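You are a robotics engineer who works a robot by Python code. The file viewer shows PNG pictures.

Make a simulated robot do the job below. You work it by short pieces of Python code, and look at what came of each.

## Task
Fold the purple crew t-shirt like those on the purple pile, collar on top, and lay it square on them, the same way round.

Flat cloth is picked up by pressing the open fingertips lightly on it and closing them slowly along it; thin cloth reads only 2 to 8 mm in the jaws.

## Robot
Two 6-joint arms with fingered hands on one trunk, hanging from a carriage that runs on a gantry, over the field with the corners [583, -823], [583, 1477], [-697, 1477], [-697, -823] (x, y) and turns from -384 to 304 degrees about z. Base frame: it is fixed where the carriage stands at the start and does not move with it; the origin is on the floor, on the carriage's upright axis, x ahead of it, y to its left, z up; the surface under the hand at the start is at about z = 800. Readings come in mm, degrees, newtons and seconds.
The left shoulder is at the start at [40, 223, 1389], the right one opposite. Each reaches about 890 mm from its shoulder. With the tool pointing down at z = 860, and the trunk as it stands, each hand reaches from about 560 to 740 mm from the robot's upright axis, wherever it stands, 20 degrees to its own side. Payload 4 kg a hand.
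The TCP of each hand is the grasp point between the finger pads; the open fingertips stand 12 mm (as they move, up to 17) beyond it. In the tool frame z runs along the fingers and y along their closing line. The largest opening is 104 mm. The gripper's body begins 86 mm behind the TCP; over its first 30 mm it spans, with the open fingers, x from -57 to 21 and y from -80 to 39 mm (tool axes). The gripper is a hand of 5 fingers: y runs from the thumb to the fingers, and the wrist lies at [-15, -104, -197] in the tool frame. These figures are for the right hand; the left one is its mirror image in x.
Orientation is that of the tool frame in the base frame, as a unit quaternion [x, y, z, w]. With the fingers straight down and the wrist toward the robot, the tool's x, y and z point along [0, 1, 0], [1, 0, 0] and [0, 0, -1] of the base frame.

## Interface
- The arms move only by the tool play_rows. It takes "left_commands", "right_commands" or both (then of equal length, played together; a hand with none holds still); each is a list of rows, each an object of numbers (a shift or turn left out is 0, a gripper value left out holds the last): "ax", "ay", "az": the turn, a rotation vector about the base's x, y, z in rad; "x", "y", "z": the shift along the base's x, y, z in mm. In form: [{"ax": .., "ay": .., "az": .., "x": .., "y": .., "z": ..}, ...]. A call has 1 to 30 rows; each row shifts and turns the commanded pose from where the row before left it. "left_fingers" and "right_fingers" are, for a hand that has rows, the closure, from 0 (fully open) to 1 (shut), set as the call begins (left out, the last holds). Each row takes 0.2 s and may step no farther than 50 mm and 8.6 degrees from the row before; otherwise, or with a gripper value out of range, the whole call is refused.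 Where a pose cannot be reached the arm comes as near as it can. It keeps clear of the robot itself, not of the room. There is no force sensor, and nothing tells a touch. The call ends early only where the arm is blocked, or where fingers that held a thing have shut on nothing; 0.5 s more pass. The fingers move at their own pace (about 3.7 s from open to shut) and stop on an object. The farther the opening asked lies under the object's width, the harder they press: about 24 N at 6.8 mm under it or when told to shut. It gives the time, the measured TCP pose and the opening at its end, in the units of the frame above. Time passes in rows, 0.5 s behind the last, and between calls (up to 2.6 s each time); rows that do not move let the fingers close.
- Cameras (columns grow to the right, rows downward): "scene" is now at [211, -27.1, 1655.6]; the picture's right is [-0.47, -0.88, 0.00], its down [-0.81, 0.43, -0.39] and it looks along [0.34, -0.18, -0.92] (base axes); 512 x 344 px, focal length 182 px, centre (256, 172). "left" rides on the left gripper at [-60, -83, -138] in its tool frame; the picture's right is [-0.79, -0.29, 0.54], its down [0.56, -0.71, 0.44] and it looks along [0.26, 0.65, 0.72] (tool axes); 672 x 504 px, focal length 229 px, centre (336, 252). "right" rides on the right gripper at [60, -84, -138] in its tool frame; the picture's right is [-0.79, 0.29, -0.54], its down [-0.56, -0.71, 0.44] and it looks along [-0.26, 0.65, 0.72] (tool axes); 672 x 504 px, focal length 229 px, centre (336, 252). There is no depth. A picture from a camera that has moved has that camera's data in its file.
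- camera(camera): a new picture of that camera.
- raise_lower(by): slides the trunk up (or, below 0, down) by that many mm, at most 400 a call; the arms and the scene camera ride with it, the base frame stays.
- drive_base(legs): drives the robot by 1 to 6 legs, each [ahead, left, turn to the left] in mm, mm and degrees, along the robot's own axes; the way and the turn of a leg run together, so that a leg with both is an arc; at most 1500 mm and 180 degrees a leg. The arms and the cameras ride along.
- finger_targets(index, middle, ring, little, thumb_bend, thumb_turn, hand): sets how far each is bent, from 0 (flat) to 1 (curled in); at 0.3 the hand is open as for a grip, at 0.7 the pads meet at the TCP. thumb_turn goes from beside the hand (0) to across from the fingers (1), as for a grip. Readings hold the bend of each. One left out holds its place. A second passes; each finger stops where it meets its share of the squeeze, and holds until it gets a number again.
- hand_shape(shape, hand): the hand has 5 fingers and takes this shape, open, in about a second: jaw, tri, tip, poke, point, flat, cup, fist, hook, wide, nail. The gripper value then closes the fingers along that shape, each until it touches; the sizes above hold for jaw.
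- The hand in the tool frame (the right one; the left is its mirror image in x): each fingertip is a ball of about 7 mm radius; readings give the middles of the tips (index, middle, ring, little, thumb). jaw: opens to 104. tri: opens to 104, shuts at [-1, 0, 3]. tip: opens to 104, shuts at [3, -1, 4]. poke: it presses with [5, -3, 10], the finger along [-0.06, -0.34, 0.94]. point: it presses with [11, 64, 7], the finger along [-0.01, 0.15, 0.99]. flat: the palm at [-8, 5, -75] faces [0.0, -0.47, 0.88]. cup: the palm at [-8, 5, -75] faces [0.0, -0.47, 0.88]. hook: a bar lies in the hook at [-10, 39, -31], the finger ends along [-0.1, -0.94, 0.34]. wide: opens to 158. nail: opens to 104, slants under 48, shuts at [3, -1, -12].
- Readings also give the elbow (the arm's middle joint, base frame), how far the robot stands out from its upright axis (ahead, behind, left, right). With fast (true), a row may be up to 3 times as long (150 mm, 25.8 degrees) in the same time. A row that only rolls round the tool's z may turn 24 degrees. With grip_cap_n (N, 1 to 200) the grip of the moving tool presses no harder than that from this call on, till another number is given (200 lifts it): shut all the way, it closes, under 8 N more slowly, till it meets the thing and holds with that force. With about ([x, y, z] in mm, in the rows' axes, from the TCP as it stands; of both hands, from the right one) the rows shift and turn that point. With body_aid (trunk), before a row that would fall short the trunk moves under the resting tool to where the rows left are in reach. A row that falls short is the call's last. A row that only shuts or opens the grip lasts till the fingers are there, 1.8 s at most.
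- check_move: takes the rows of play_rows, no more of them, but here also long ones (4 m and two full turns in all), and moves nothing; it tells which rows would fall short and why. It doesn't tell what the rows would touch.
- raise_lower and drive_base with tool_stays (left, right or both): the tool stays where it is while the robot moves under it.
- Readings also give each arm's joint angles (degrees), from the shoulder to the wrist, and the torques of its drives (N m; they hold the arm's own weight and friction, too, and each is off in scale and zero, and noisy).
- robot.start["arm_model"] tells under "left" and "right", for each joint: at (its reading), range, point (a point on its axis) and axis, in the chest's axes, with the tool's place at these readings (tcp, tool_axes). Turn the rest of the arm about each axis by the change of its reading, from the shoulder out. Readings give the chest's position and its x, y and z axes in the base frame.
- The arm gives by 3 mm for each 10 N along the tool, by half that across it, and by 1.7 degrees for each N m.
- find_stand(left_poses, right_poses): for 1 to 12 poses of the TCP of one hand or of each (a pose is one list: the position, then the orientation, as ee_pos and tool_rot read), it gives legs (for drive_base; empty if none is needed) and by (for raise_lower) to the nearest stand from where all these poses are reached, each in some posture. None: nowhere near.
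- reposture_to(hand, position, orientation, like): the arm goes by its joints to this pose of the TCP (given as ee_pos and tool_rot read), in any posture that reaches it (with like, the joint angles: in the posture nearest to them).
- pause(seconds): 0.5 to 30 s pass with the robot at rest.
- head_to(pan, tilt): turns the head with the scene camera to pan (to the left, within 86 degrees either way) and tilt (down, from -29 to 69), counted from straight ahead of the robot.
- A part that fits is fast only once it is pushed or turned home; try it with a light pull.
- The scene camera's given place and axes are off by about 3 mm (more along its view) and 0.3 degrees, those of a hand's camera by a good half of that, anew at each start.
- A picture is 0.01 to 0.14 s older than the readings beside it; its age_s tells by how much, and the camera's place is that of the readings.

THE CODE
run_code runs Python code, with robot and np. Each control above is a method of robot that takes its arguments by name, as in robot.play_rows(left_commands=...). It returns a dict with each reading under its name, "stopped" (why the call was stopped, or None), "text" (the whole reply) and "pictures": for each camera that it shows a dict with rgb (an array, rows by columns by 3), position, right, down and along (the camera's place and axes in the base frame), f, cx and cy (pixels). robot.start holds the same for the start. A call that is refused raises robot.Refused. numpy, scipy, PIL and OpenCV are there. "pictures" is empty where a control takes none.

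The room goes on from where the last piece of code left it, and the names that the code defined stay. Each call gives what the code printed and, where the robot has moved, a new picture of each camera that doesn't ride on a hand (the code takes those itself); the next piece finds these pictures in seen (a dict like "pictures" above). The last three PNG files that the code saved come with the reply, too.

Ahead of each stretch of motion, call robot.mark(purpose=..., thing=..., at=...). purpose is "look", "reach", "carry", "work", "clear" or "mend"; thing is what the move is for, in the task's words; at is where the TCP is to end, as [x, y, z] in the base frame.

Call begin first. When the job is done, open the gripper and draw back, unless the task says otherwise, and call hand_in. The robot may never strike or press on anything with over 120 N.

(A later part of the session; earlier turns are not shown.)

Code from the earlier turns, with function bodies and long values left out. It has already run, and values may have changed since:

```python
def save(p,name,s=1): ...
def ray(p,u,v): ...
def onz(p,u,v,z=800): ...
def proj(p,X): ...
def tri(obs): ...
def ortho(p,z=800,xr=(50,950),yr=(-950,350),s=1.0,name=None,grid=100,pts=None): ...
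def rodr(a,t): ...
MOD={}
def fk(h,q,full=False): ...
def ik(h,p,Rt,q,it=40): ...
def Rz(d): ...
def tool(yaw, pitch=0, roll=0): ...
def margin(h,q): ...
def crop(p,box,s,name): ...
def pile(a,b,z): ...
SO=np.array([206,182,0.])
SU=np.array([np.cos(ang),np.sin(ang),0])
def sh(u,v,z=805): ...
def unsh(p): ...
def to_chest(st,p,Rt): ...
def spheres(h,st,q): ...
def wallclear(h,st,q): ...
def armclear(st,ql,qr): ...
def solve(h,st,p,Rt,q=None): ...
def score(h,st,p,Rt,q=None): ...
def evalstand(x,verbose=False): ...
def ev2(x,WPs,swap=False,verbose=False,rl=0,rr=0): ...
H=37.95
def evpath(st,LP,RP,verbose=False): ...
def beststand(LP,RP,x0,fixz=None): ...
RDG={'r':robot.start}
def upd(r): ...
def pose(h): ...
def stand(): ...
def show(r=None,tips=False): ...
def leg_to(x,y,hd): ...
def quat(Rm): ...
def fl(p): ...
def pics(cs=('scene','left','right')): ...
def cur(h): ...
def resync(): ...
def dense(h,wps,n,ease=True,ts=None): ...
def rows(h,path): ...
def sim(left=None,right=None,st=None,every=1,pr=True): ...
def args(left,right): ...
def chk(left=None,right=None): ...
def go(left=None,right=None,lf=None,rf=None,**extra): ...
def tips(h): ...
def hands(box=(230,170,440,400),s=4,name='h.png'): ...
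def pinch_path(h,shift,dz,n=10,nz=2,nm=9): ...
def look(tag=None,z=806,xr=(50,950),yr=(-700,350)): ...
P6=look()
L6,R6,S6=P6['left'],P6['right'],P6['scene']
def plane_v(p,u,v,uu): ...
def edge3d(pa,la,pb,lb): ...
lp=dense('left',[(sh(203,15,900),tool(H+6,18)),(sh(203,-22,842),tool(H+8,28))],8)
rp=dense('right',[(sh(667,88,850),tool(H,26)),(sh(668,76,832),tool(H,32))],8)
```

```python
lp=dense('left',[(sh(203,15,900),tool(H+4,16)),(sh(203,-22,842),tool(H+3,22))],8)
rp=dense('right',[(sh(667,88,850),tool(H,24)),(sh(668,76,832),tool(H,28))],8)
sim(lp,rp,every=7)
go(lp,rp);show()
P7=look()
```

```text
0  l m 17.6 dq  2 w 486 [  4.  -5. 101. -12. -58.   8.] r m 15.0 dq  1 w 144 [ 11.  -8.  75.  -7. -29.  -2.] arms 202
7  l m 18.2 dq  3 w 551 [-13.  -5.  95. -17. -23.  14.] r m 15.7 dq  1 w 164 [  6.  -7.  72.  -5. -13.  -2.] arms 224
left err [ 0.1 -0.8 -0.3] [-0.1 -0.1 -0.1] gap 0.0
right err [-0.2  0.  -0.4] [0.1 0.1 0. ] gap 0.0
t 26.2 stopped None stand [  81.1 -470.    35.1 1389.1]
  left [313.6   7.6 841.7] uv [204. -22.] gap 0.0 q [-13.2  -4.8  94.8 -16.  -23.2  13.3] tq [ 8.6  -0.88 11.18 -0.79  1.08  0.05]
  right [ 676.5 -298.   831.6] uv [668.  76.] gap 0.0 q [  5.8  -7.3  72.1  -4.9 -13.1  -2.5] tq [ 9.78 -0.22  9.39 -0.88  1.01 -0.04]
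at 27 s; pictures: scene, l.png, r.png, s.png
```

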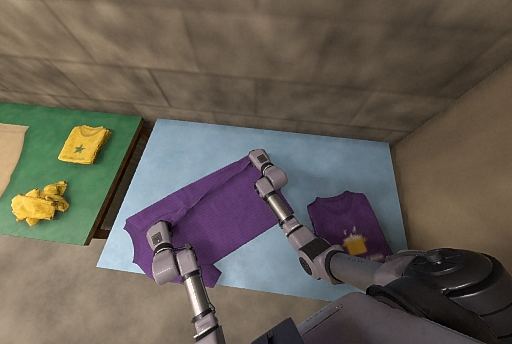

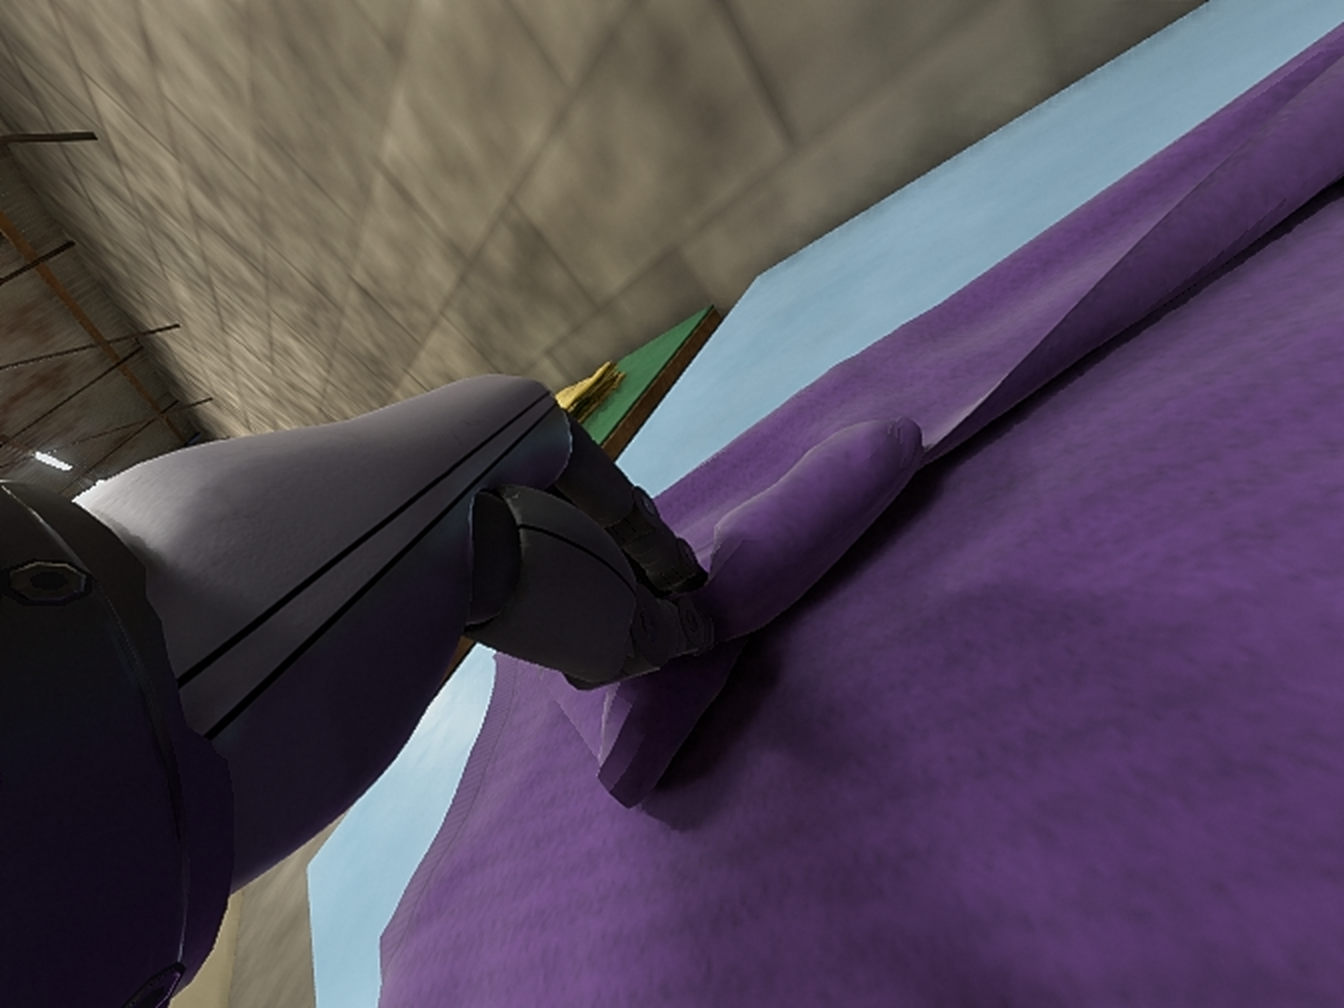

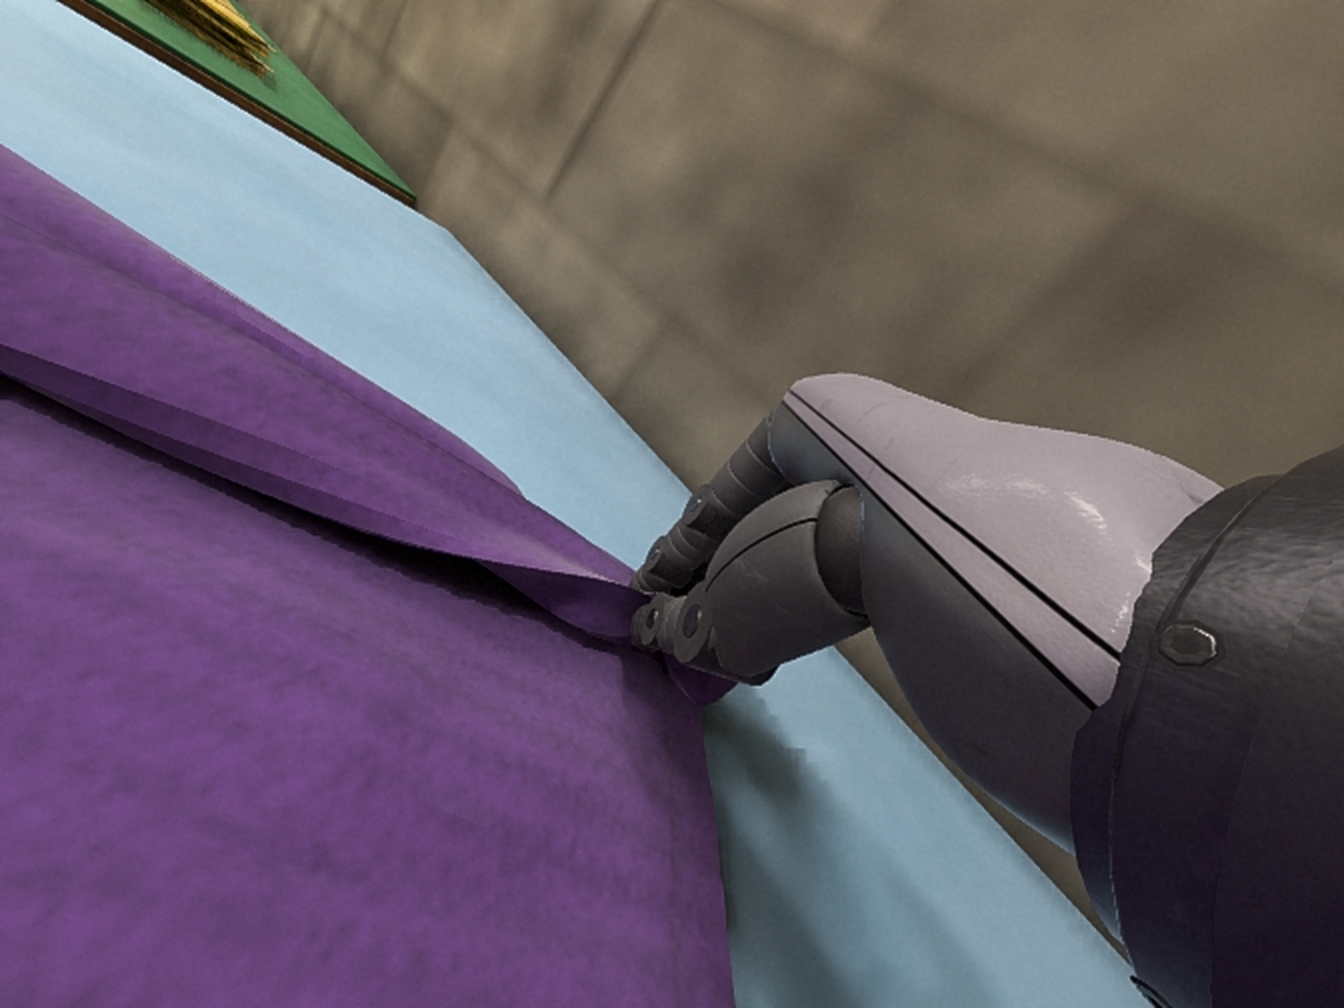

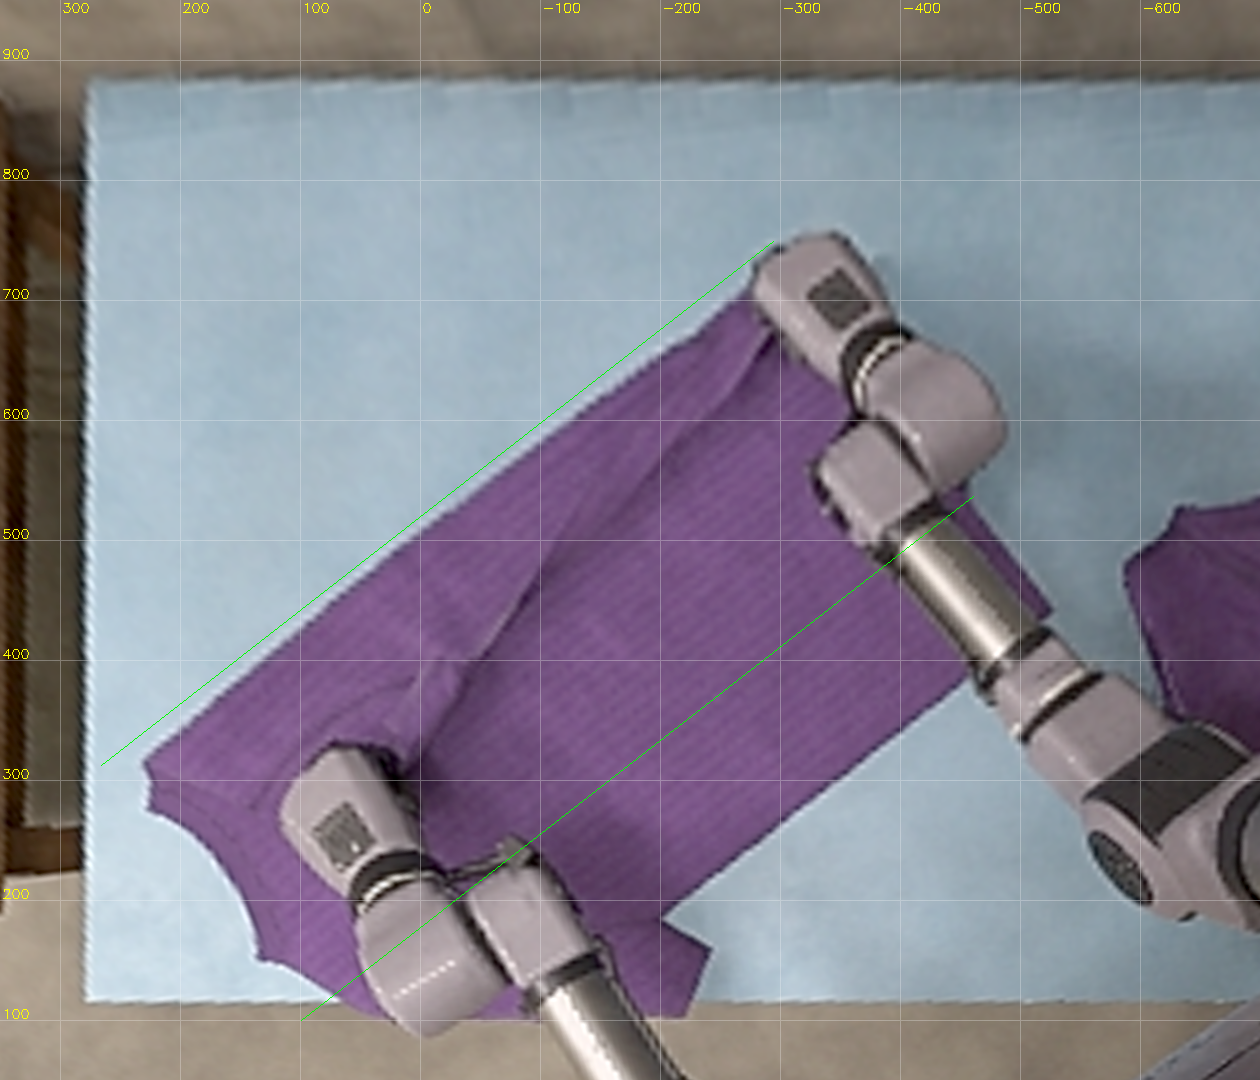

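```python
robot.mark(purpose='work',thing='purple t-shirt, let the far flap go and brush it flat',at=fl(sh(668,0,826)))
lp=dense('left',[(sh(205,-28,830),tool(H+3,10))],6)
rp=dense('right',[(sh(670,72,828),tool(H,10))],6)
go(lp,rp,lf=0.7,rf=0.7);show()
P8=look()
```

```text
left err [-0.3  0.2  0.2] [-0.3  0.  -0.1] gap 32.5
right err [-0.1 -0.1  0.1] [-0.3 -0.2 -0. ] gap 31.9
t 28.1 stopped None stand [  81.2 -469.9   35.1 1389.1]
  left [309.7   3.3 830.2] uv [205. -28.] gap 32.5 q [ -9.2  -4.7  96.4 -10.4 -40.6   8. ] tq [10.17 -0.05 11.4  -0.76  0.95  0.08]
  right [ 674.7 -302.1  828.1] uv [670.  72.] gap 31.9 q [ 11.6  -7.5  73.3  -6.9 -38.1  -1. ] tq [11.58 -1.37  9.12 -0.88  0.88 -0.03]
at 28 s; pictures: scene, l.png, r.png, s.png
```

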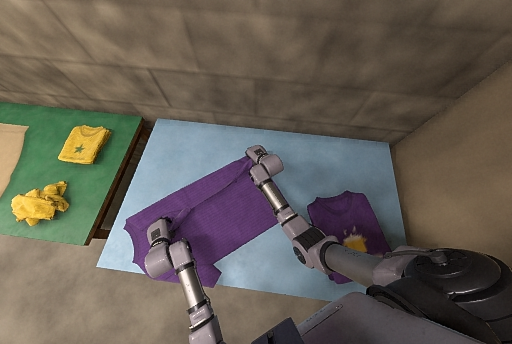

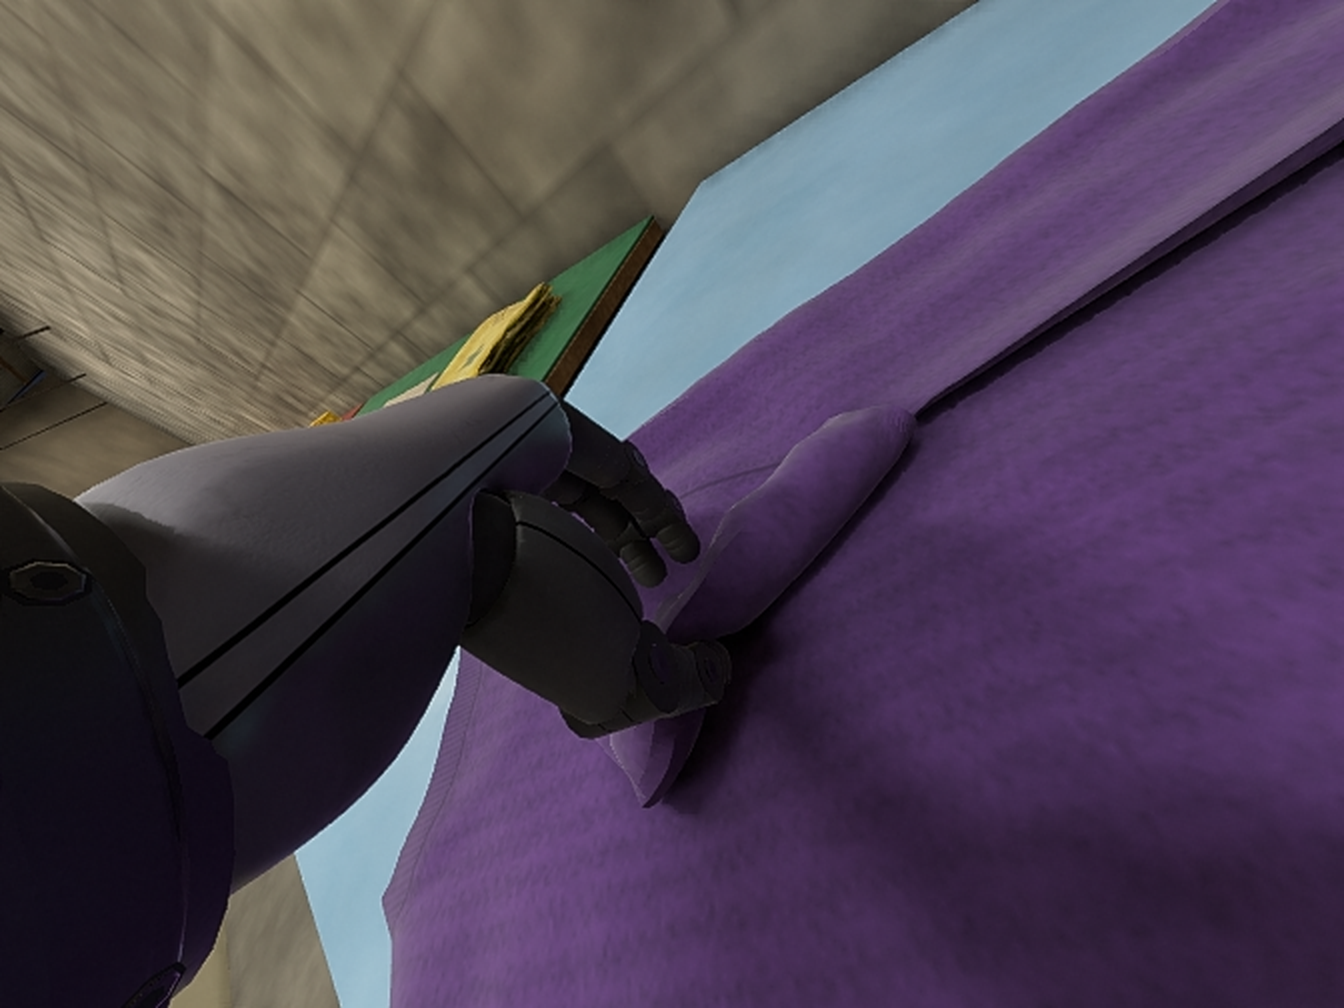

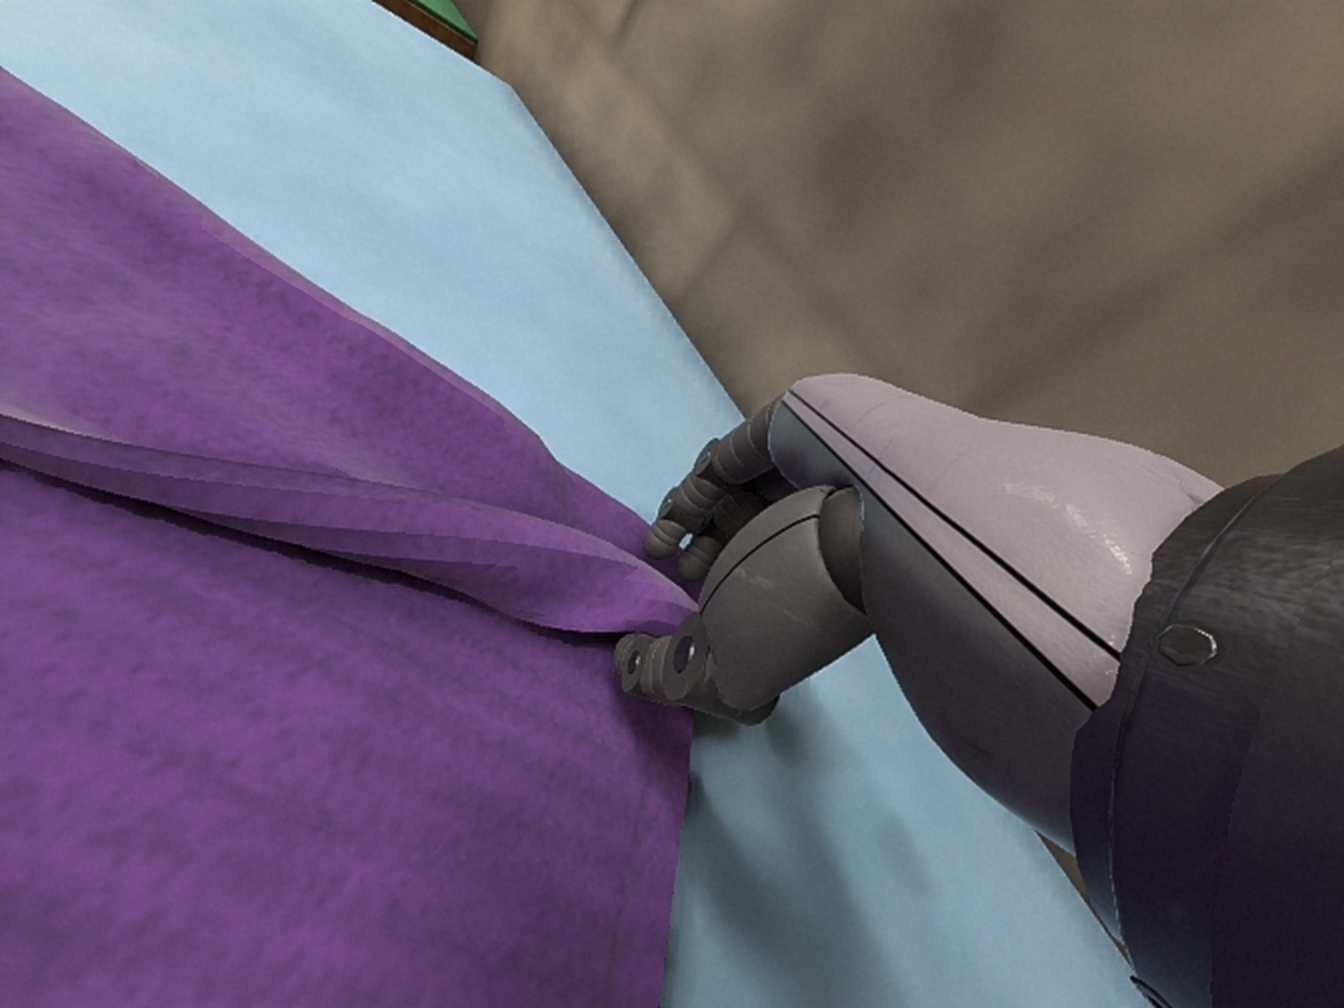

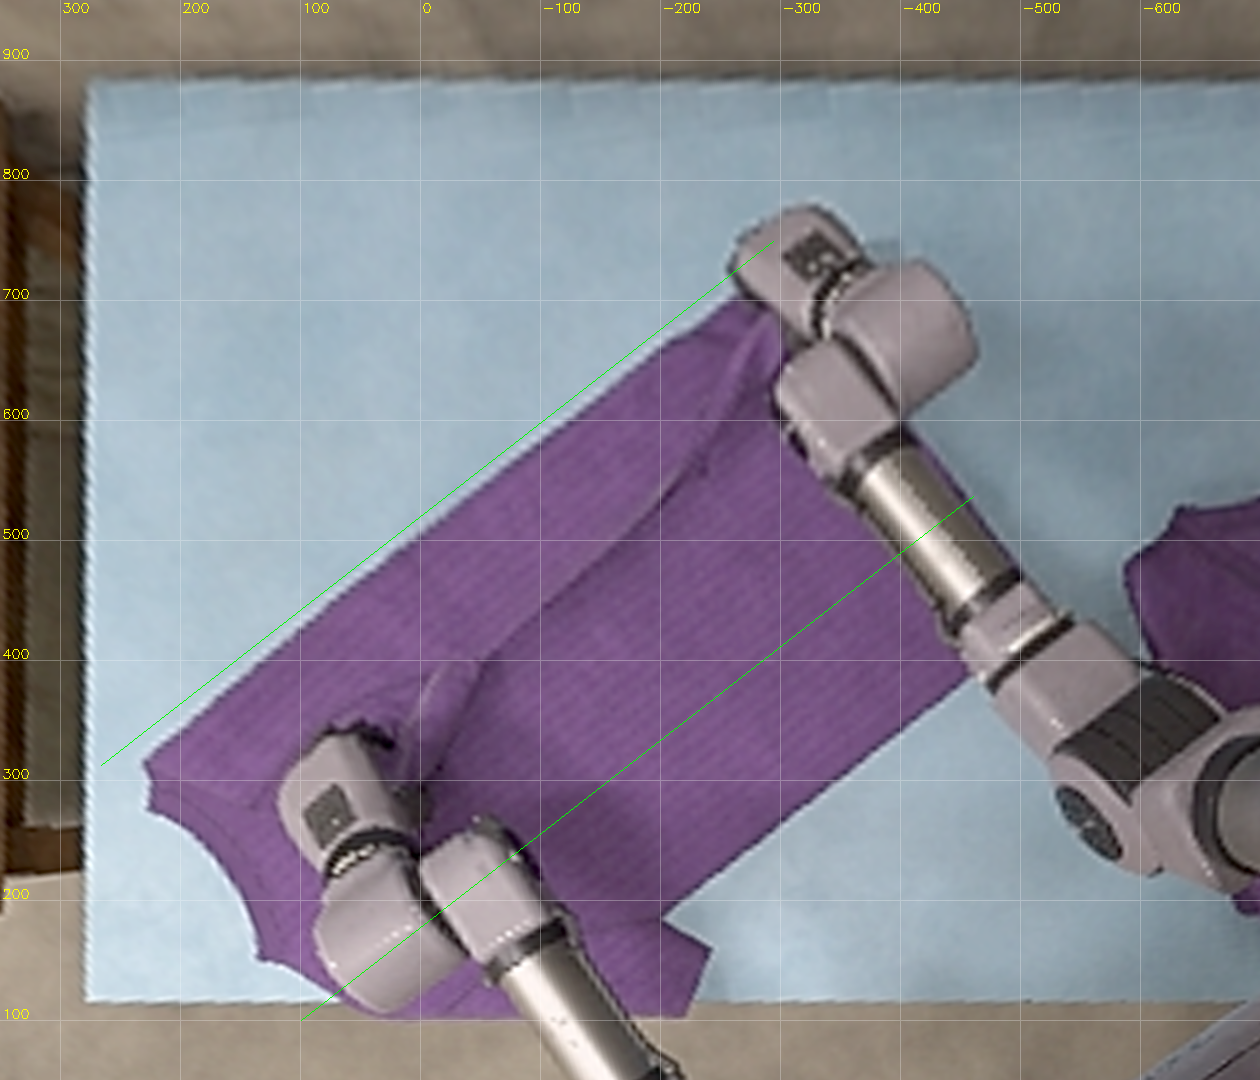

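```python
lp=dense('left',[(sh(208,-38,823),tool(H+3,2)),(sh(220,-85,823),tool(H+3,0)),(sh(228,-120,826),tool(H+3,0)),(sh(232,-150,875),tool(H,0))],14)
rp=dense('right',[(sh(672,62,823),tool(H,2)),(sh(673,15,823),tool(H,0)),(sh(673,-20,826),tool(H,0)),(sh(671,-50,875),tool(H,0))],14)
print(sim(lp,rp,pr=False));t=robot.check_move(**args(lp,rp))['text'];print(t)
if 'every row is in reach' in t:
    go(lp,rp);show();P9=look()
```

```text
8.526303655011036
left hand would fall short: row 10, 11, 12, 13, 14 (row 10: the arm would meet the robot's body; short by 12.0 mm and 1.0 degrees; the last pose is in reach with the trunk moved by 100.0 mm; with body_aid the robot looks for a place from which the rows are in reach)
left fingertips at the last pose, as now bent (base frame): [[253.0, -85.0, 871.0], [241.0, -72.0, 871.0], [231.0, -57.0, 874.0], [219.0, -41.0, 887.0], [211.0, -108.0, 872.0]]
right fingertips at the last pose, as now bent (base frame): [[593.0, -358.0, 871.0], [604.0, -372.0, 871.0], [615.0, -386.0, 875.0], [627.0, -402.0, 887.0], [560.0, -393.0, 872.0]]
at 28 s; pictures: scene
```

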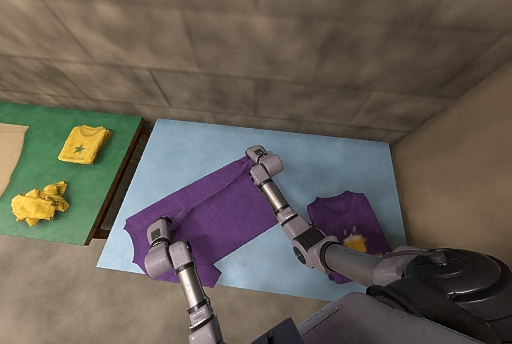

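```python
lp=dense('left',[(sh(208,-38,823),tool(H+1,2)),(sh(216,-85,823),tool(H-10,0)),(sh(220,-120,826),tool(H-20,0)),(sh(218,-145,875),tool(H-30,0))],14)
print(sim(lp,rp,pr=False));t=robot.check_move(**args(lp,rp))['text'];print(t)
if 'every row is in reach' in t:
    go(lp,rp);show();P9=look()
```

```text
12.57138494229773
every row is in reach
left fingertips at the last pose, as now bent (base frame): [[249.0, -84.0, 871.0], [246.0, -66.0, 871.0], [244.0, -48.0, 874.0], [241.0, -28.0, 887.0], [202.0, -82.0, 872.0]]
right fingertips at the last pose, as now bent (base frame): [[593.0, -358.0, 871.0], [604.0, -372.0, 871.0], [615.0, -386.0, 875.0], [627.0, -402.0, 887.0], [560.0, -393.0, 872.0]]
left err [-0.5 -0.  -0.5] [-0.   0.3 -0.1] gap 32.5
right err [-0.3  0.1 -0.2] [-0.1 -0.1 -0.1] gap 31.9
t 31.5 stopped None stand [  81.1 -470.1   35.1 1389.1]
  left [225.2 -79.1 874.5] uv [ 218. -145.] gap 32.5 q [-21.3   4.1 122.7  19.7 -68.  -26.5] tq [ 4.74  2.62 11.   -0.41  0.67  0.16]
  right [ 578.9 -377.8  874.8] uv [671. -50.] gap 31.9 q [ -3.6 -10.5 104.2  -7.1 -63.4  -6. ] tq [ 7.68 -1.58  8.91 -0.85  0.67 -0.06]
at 31 s; pictures: scene, l.png, r.png, s.png
```

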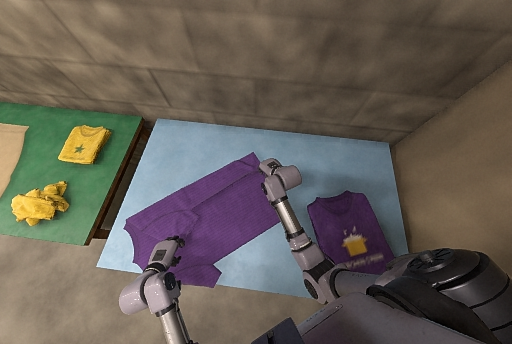

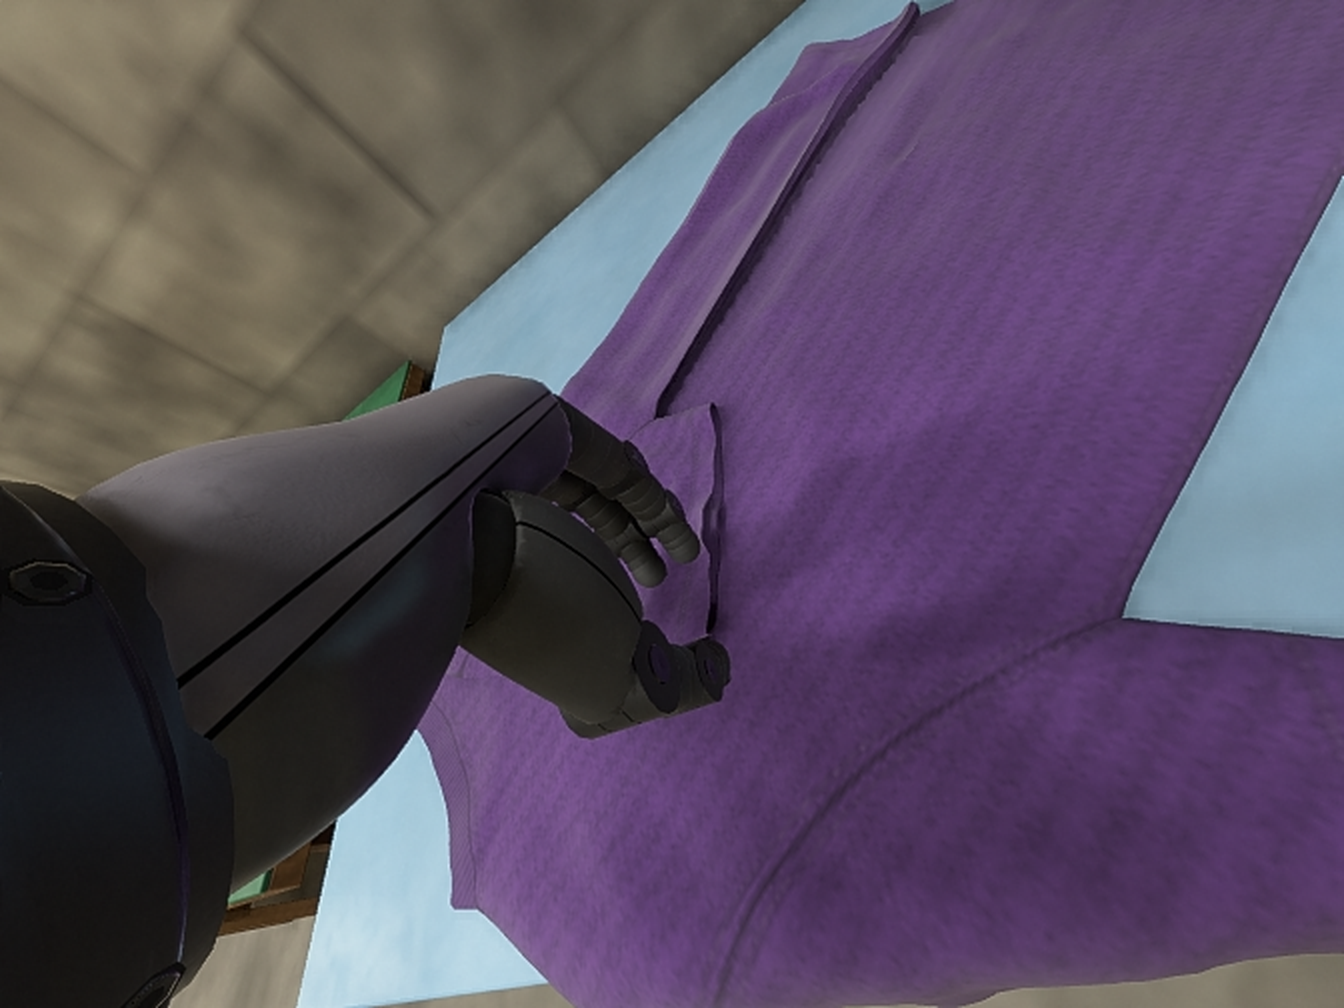

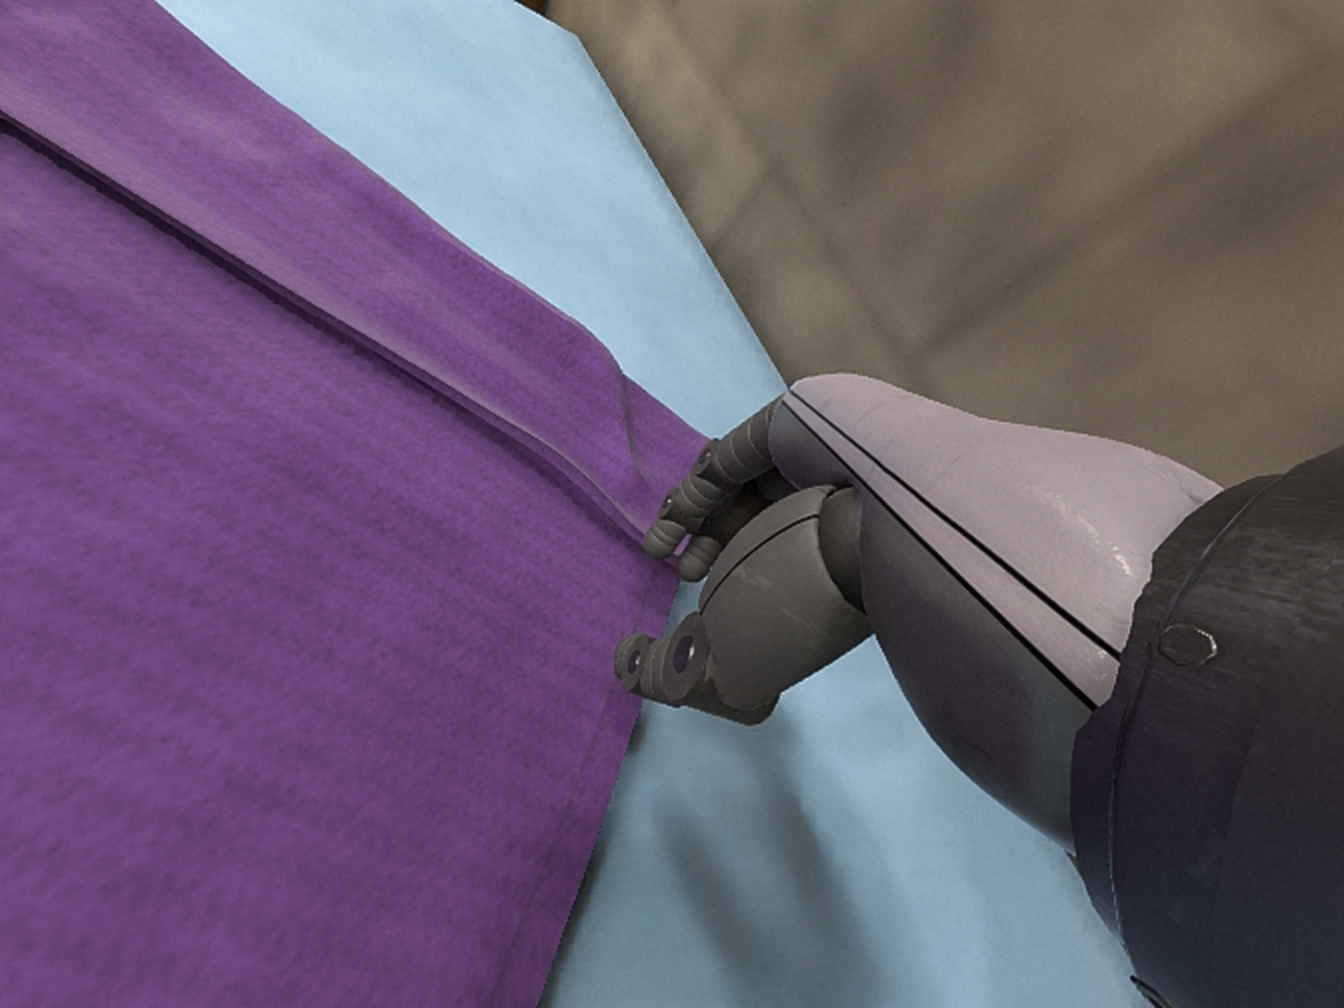

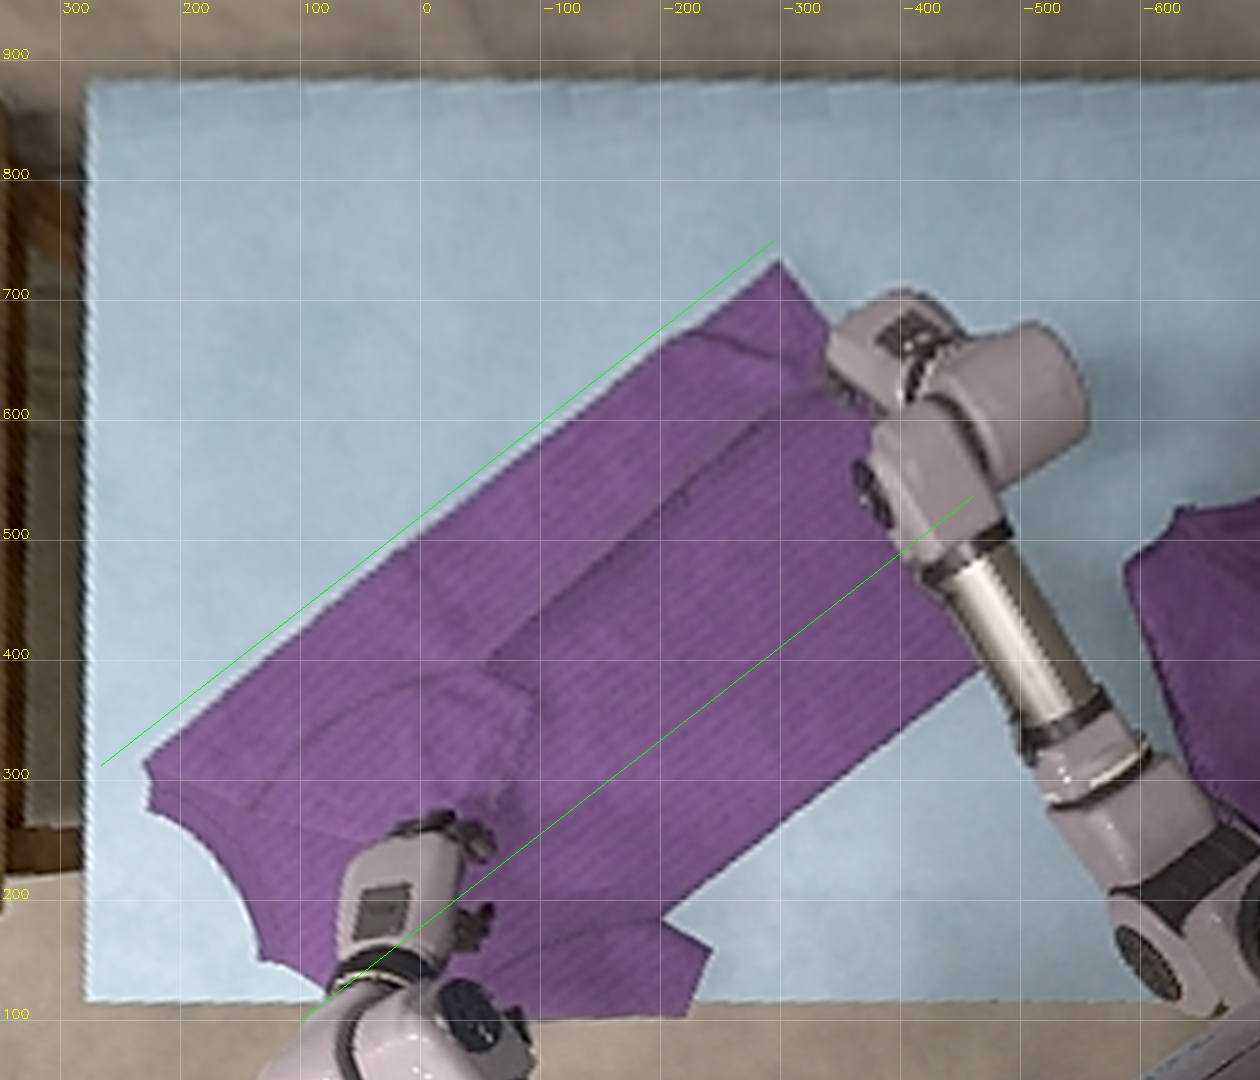

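```python
S9=P9['scene']
ortho(S9,z=830,xr=(100,650),yr=(-1050,-500),s=2,name='o1.png',grid=50)
L9=P9['left']
print('near edge',[onz(L9,u/2,v/2,801).round(0) for u,v in [(330,1006),(535,988)]],'underarm',onz(L9,1122/2,617/2,805).round(0),unsh(onz(L9,1122/2,617/2,805)).round(0))
print('side',unsh(onz(L9,1343/2,178/2,805)).round(0),'collar',unsh(onz(L9,453/2,908/2,805)).round(0))
def chk_at(st,left=None,right=None):
    s0=stand();Rd=Rz(s0[2]-st[2])
    tr=lambda pa:[(Rd@(p-[st[0],st[1],st[3]])+[s0[0],s0[1],s0[3]],Rd@Rm) for p,Rm in pa] if pa else None
    t=robot.check_move(**args(tr(left),tr(right)))['text']
    print('\n'.join(l for l in t.split('\n') if 'fingertips' not in l))
LP=[(np.array([185,-165,850.]),tool(5)),(np.array([185,-165,812.]),tool(5)),(np.array([285,-165,830.]),tool(5)),(np.array([180,-180,812.]),tool(25)),(sh(200,-142,980),tool(25,-5)),(sh(190,30,842),tool(25,-15)),(sh(190,120,825),tool(25,0))]
RP=[(sh(665,-150,880),tool(H)),(sh(665,-225,850),tool(H)),(sh(665,-225,850),tool(H)),(sh(665,-225,812),tool(H)),(sh(665,-142,860),tool(H,-10)),(sh(665,-95,830),tool(H,-25)),(sh(665,0,825),tool(H,0))]
for st in ([30,-505,35,1389],[0,-530,35,1389],[20,-520,38,1389]):
    print(st);evpath(st,LP,RP,True);chk_at(st,LP,RP)
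```

```text
near edge [array([120., 240., 801.]), array([117.,  73., 801.])] underarm [ 187. -204.  805.] [ 293. -252.]
side [ 485. -252.] collar [  7. -74.]
[30, -505, 35, 1389]
    [15.9 10.9 61.1 59.4 58.6] [-24.  -7. 121.  15. -66. -37.] [ -9. -12. 111.  -7. -64.  -8.] 580 305
    [17.  10.6 54.5 51.6 56.7] [-23.  -6. 113.  16. -59. -38.] [-22. -12. 116.  -5. -57. -10.] 586 305
    [ 6.7 10.6 58.7 51.6 39.6] [-10. -16. 104.   6. -64. -38.] [-22. -12. 116.  -5. -57. -10.] 545 305
    [ 6.8 12.3 44.3 44.7 40.6] [-28. -16. 113.  -2. -49. -22.] [-22. -11. 109.  -5. -50.  -8.] 526 305
    [16.3 12.2 87.2 68.3 71.4] [ -4.  -0. 128.   5. -92.  -8.] [ -2. -11. 103.  -8. -73.  -6.] 616 305
    [24.3 14.7 63.  75.9 81.7] [ 27.   1.  63.   5. -68. -11.] [ 15.  -8.  78.  -8. -81.  -1.] 478 264
    [25.5 15.3 34.1 45.1 88.7] [ 40.   3.  35.  14. -39. -19.] [ 15.  -8.  72.  -7. -50.  -1.] 421 207
left hand would fall short: row 3, 4, 5 (row 3: the arm would meet the robot's body; short by 55.0 mm and 0.0 degrees; another posture of the arm reaches the last pose; with body_aid the robot looks for a place from which the rows are in reach)
right hand would fall short: row 1, 2, 3, 4 (row 1: the arm would meet the robot's body; short by 12.0 mm and 0.0 degrees; another posture of the arm reaches the last pose; with body_aid the robot looks for a place from which the rows are in reach)
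[0, -530, 35, 1389]
    [17.3 11.6 62.4 59.4 62.7] [-17.  -6. 116.  15. -67. -35.] [ -3. -11. 105.  -8. -64.  -6.] 583 280
    [18.1 11.1 55.9 53.1 59.8] [-17.  -5. 109.  16. -61. -37.] [-16. -12. 111.  -6. -58.  -8.] 588 280
    [ 8.8 11.1 58.6 53.1 44.4] [ -3. -14.  98.   7. -64. -36.] [-16. -12. 111.  -6. -58.  -8.] 545 280
    [ 8.6 12.6 46.3 46.1 44.8] [-21. -14. 109.  -2. -51. -19.] [-16. -10. 104.  -6. -51.  -7.] 529 280
    [23.1 12.8 86.6 67.5 74.5] [  2.   1. 121.   6. -92.  -8.] [  4. -10.  96.  -8. -73.  -4.] 616 280
    [24.5 15.2 56.8 72.9 83.9] [ 36.   1.  47.   6. -62. -12.] [ 22.  -8.  68.  -7. -78.  -0.] 478 264
    [-5.2 15.8 19.2 41.5 88.7] [ 58.   3.   2.  17. -24. -24.] [ 23.  -7.  60.  -7. -46.   1.] 438 207
left hand would fall short: row 3, 4, 5, 7 (row 3: the arm would meet the robot's body; short by 34.0 mm and 0.0 degrees; the last pose is in reach with the trunk moved by -150.0 mm; with body_aid the robot looks for a place from which the rows are in reach)
right hand would fall short: row 2, 3, 4 (row 2: the arm would meet the robot's body; short by 61.0 mm and 0.0 degrees; another posture of the arm reaches the last pose; with body_aid the robot looks for a place from which the rows are in reach)
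[20, -520, 38, 1389]
    [14.7 13.4 63.7 59.2 59.4] [-19.  -8. 117.  15. -69. -40.] [ -9. -10. 110.  -7. -64.  -4.] 569 299
    [15.9 12.4 57.1 51.3 58.2] [-18.  -7. 110.  17. -62. -41.] [-22. -11. 115.  -7. -56.  -5.] 576 297
    [ 5.8 12.4 59.5 51.3 43.6] [ -5. -17. 100.   6. -65. -40.] [-22. -11. 115.  -7. -56.  -5.] 545 297
    [ 6.5 13.8 46.6 44.4 42.5] [-23. -17. 110.  -1. -52. -24.] [-21.  -9. 108.  -6. -49.  -4.] 518 291
    [19.6 14.7 87.6 68.3 70.2] [  2.  -3. 122.   4. -93. -13.] [ -2.  -8. 102.  -8. -73.  -2.] 616 299
    [21.9 17.2 58.8 75.9 84.6] [ 34.  -1.  51.   4. -64. -14.] [ 16.  -6.  77.  -6. -81.   1.] 478 264
    [-4.  17.7 24.  44.7 88.7] [ 53.   0.  12.  16. -29. -24.] [ 16.  -5.  70.  -7. -50.   2.] 430 207
left hand would fall short: row 3, 4, 5, 7 (row 3: the arm would meet the robot's body; short by 64.0 mm and 0.0 degrees; the last pose is in reach with the trunk moved by -150.0 mm; with body_aid the robot looks for a place from which the rows are in reach)
at 31 s; pictures: scene, o1.png
```

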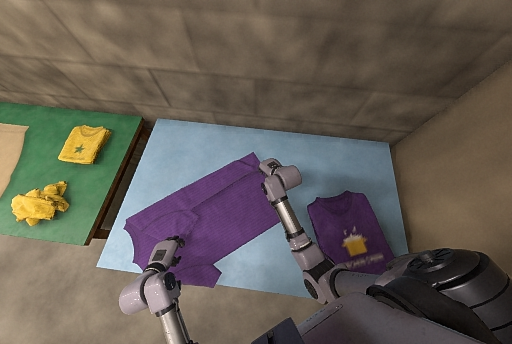

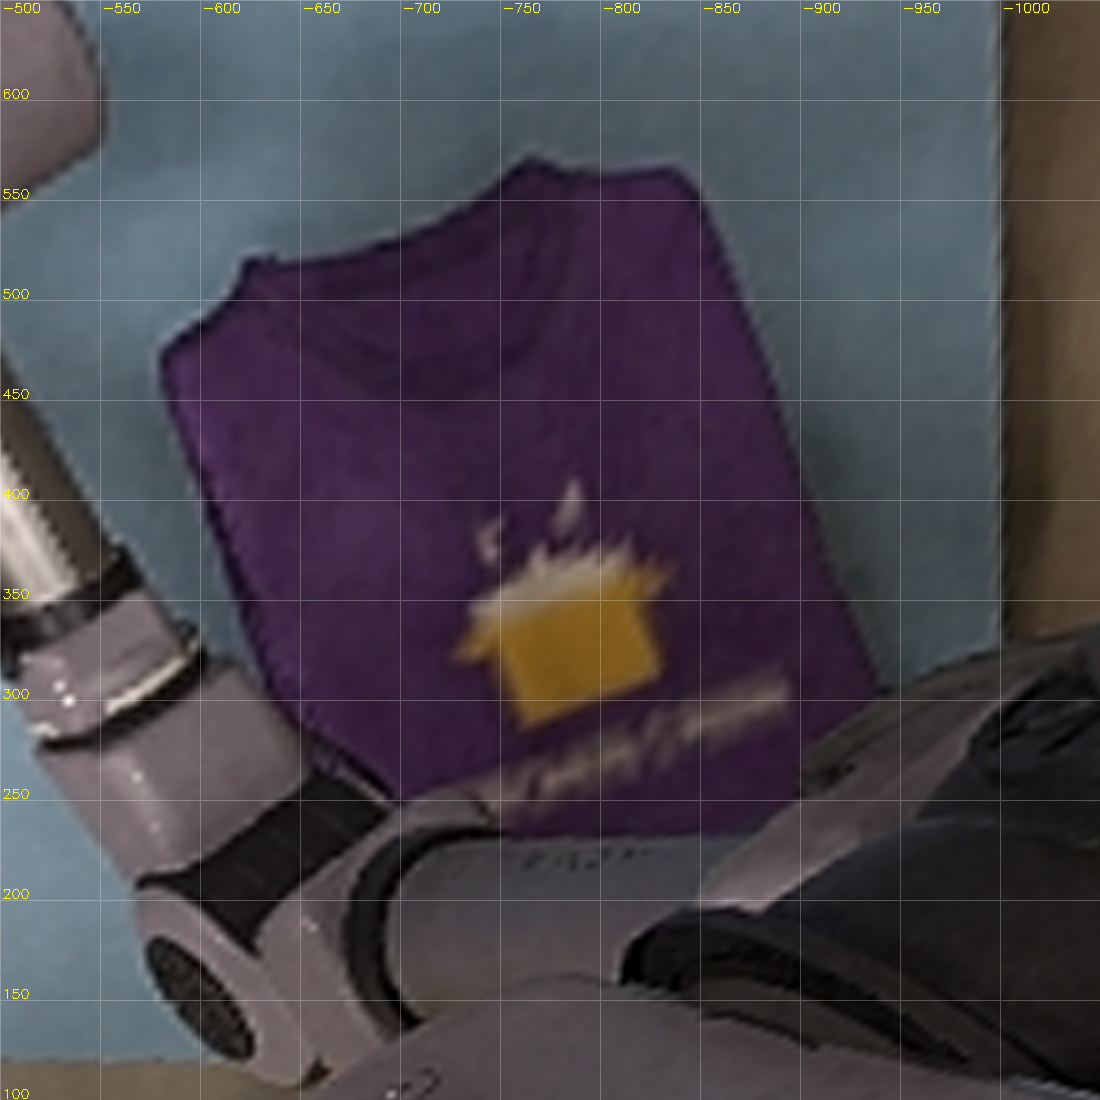

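```python
import re
def world(h,q,st=None):
    st=st or stand();p,Ro=fk(h,q);Rc=Rz(st[2]);return Rc@p+[st[0],st[1],st[3]],Rc@Ro
LIM={}
for j4 in (60,110):
  for j1 in (-40,-25,-10,0,10,20,30,45,60,80):
    j2s=np.arange(6,-23.1,-1.0)
    pa=[world('left',[j1,j2,j4,0,-55,0]) for j2 in j2s]
    try:
        t=robot.check_move(left_commands=rows('left',pa))['text']
    except robot.Refused as e:
        print(j1,j4,'refused',e);continue
    m=re.search(r'fall short: row (\d+)',t)
    LIM[(j4,j1)]=j2s[int(m.group(1))-1] if m else -24
    print(j4,j1,LIM[(j4,j1)],t.split('\n')[0][-150:] if m and int(m.group(1))<3 else '')
```

```text
60 -40 -10.0 
60 -25 -11.0 
60 -10 -12.0 
60 0 -12.0 
60 10 -12.0 
60 20 -13.0 
60 30 -16.0 
60 45 -22.0 
60 60 -24 
60 80 -24 
110 -40 -10.0 
110 -25 -12.0 
110 -10 -13.0 
110 0 -12.0 
110 10 -12.0 
110 20 -13.0 
110 30 -17.0 
110 45 -22.0 
110 60 6.0 5.0 mm and 56.0 degrees; another posture of the arm reaches the last pose; with body_aid the robot looks for a place from which the rows are in reach)
110 80 6.0 7.0 mm and 84.0 degrees; another posture of the arm reaches the last pose; with body_aid the robot looks for a place from which the rows are in reach)
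at 31 s; pictures: scene
```

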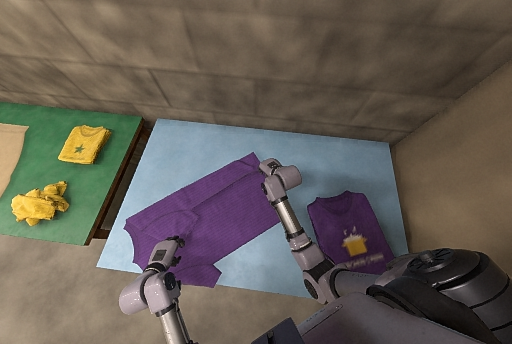

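```python
def margin(h,q):
    r=MOD[h]['rng'];m=np.minimum(q-r[:,0],r[:,1]-q)
    m[2]=min((q[2]-8)/2,144-q[2])
    return min(m.min(),2*(q[1]-np.interp(q[0],[-40,-25,-10,10,20,30,45,60],[-9,-10.5,-11,-11,-12,-15,-21,-23])))
LP=[(np.array([185,-165,812.]),tool(0)),(np.array([285,-165,830.]),tool(0)),(np.array([180,-180,812.]),tool(15)),(sh(195,-142,980),tool(20,-5)),(sh(190,30,842),tool(20,-10)),(sh(190,110,825),tool(20,0))]
RP=[(sh(665,-225,850),tool(H)),(sh(665,-225,850),tool(H)),(sh(665,-225,812),tool(H)),(sh(665,-142,860),tool(H,-10)),(sh(665,-95,830),tool(H,-25)),(sh(665,0,825),tool(H,0))]
beststand(LP,RP,[20,-520,35,1389],1389)
beststand(LP,RP,[20,-520,35,1350])
```

```text
stand [ -28. -517.   29. 1389.] score -1.5
    [15.5 -1.5 55.2 55.2 65.2] [-18.  -3. 109.  18. -60. -35.] [ -9. -12. 106.  -3. -60. -14.] 622 278
    [-0.3 -1.5 58.8 55.2 48.5] [ -3. -11.  99.   9. -64. -35.] [ -9. -12. 106.  -3. -60. -14.] 543 278
    [-0.7  1.3 48.3 48.2 53.6] [-21. -11. 110.   3. -53. -23.] [ -9. -10.  99.  -3. -53. -13.] 571 278
    [21.  -1.1 85.5 66.4 86.3] [ -0.   7. 123.  11. -91.  -4.] [ 10. -12.  88.  -8. -71.  -9.] 617 278
    [24.7 10.2 55.9 68.2 85.2] [ 30.   6.  57.  11. -61. -14.] [ 30. -10.  55.  -8. -73.  -3.] 480 264
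    [-1.1 13.  29.7 36.3 88.7] [ 46.   6.  24.  20. -35. -25.] [ 32.  -9.  46.  -6. -41.  -3.] 432 207
stand [  10. -514.   33. 1412.] score -1.8
    [15.8 -1.8 52.7 48.9 64.6] [-20.  -3. 107.  21. -58. -41.] [-17. -12. 108.  -5. -54. -10.] 610 291
    [-1.8 -1.8 56.6 48.9 48.7] [ -6. -12.  98.  11. -62. -40.] [-17. -12. 108.  -5. -54. -10.] 543 291
    [ 0.9  1.2 45.  42.  53.8] [-24. -10. 108.   7. -50. -28.] [-17. -10. 100.  -4. -47.  -9.] 562 291
    [21.1  0.4 82.2 63.7 83.3] [ -4.   5. 123.  11. -87.  -9.] [  2. -11.  94.  -8. -69.  -6.] 617 291
    [24.7  6.9 53.9 69.2 84.2] [ 27.   4.  57.  11. -59. -18.] [ 20.  -9.  66.  -8. -74.  -1.] 480 264
    [-1.8  9.  33.1 37.7 88.7] [ 39.   4.  34.  18. -38. -25.] [ 22.  -8.  57.  -7. -43.  -1.] 438 207
at 31 s; pictures: none, as the robot has not moved
```

```python
YR=H+8
LP=[(np.array([185,-160,812.]),tool(-3,0,-5)),(np.array([285,-160,830.]),tool(-3,0,-8)),(np.array([180,-180,812.]),tool(18,0,-6)),(sh(195,-142,980),tool(20,-5,-3)),(sh(190,30,842),tool(20,-10)),(sh(190,100,825),tool(20,0))]
RP=[(sh(690,-200,860),tool(YR,0,6)),(sh(690,-200,860),tool(YR,0,6)),(sh(676,-225,812),tool(YR,0,6)),(sh(676,-142,860),tool(YR,-10,6)),(sh(676,-95,830),tool(H,-25,6)),(sh(676,0,825),tool(H,0,6))]
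st2=beststand(LP,RP,[20,-520,35,1389],1389)
chk_at(st2,LP,RP)
```

```text
stand [  27. -530.   36. 1389.] score 11.3
    [27.1 18.7 61.6 58.7 88.7] [-17.   4. 109.  31. -67. -41.] [-15.  -1. 114.  11. -64. -11.] 631 261
    [11.3 18.7 68.1 58.7 82.2] [ -2.  -5.  99.  24. -73. -40.] [-15.  -1. 114.  11. -64. -11.] 542 261
    [11.3 13.5 51.8 49.6 75.8] [-23.  -5. 112.  15. -57. -24.] [-19.  -4. 108.  10. -55. -14.] 565 261
    [19.8 11.3 86.  71.2 88.7] [ -1.  11. 124.  20. -91.  -6.] [  1.  -5. 101.   5. -76.  -9.] 618 283
    [25.9 12.5 57.9 75.9 88.7] [ 29.   3.  60.  12. -63. -20.] [ 17.  -5.  76.  -0. -81.   2.] 480 254
    [11.3 13.5 34.7 45.1 88.7] [ 43.   4.  31.  22. -40. -30.] [ 18.  -5.  69.   2. -50.  -1.] 434 197
every row is in reach
at 31 s; pictures: scene
```

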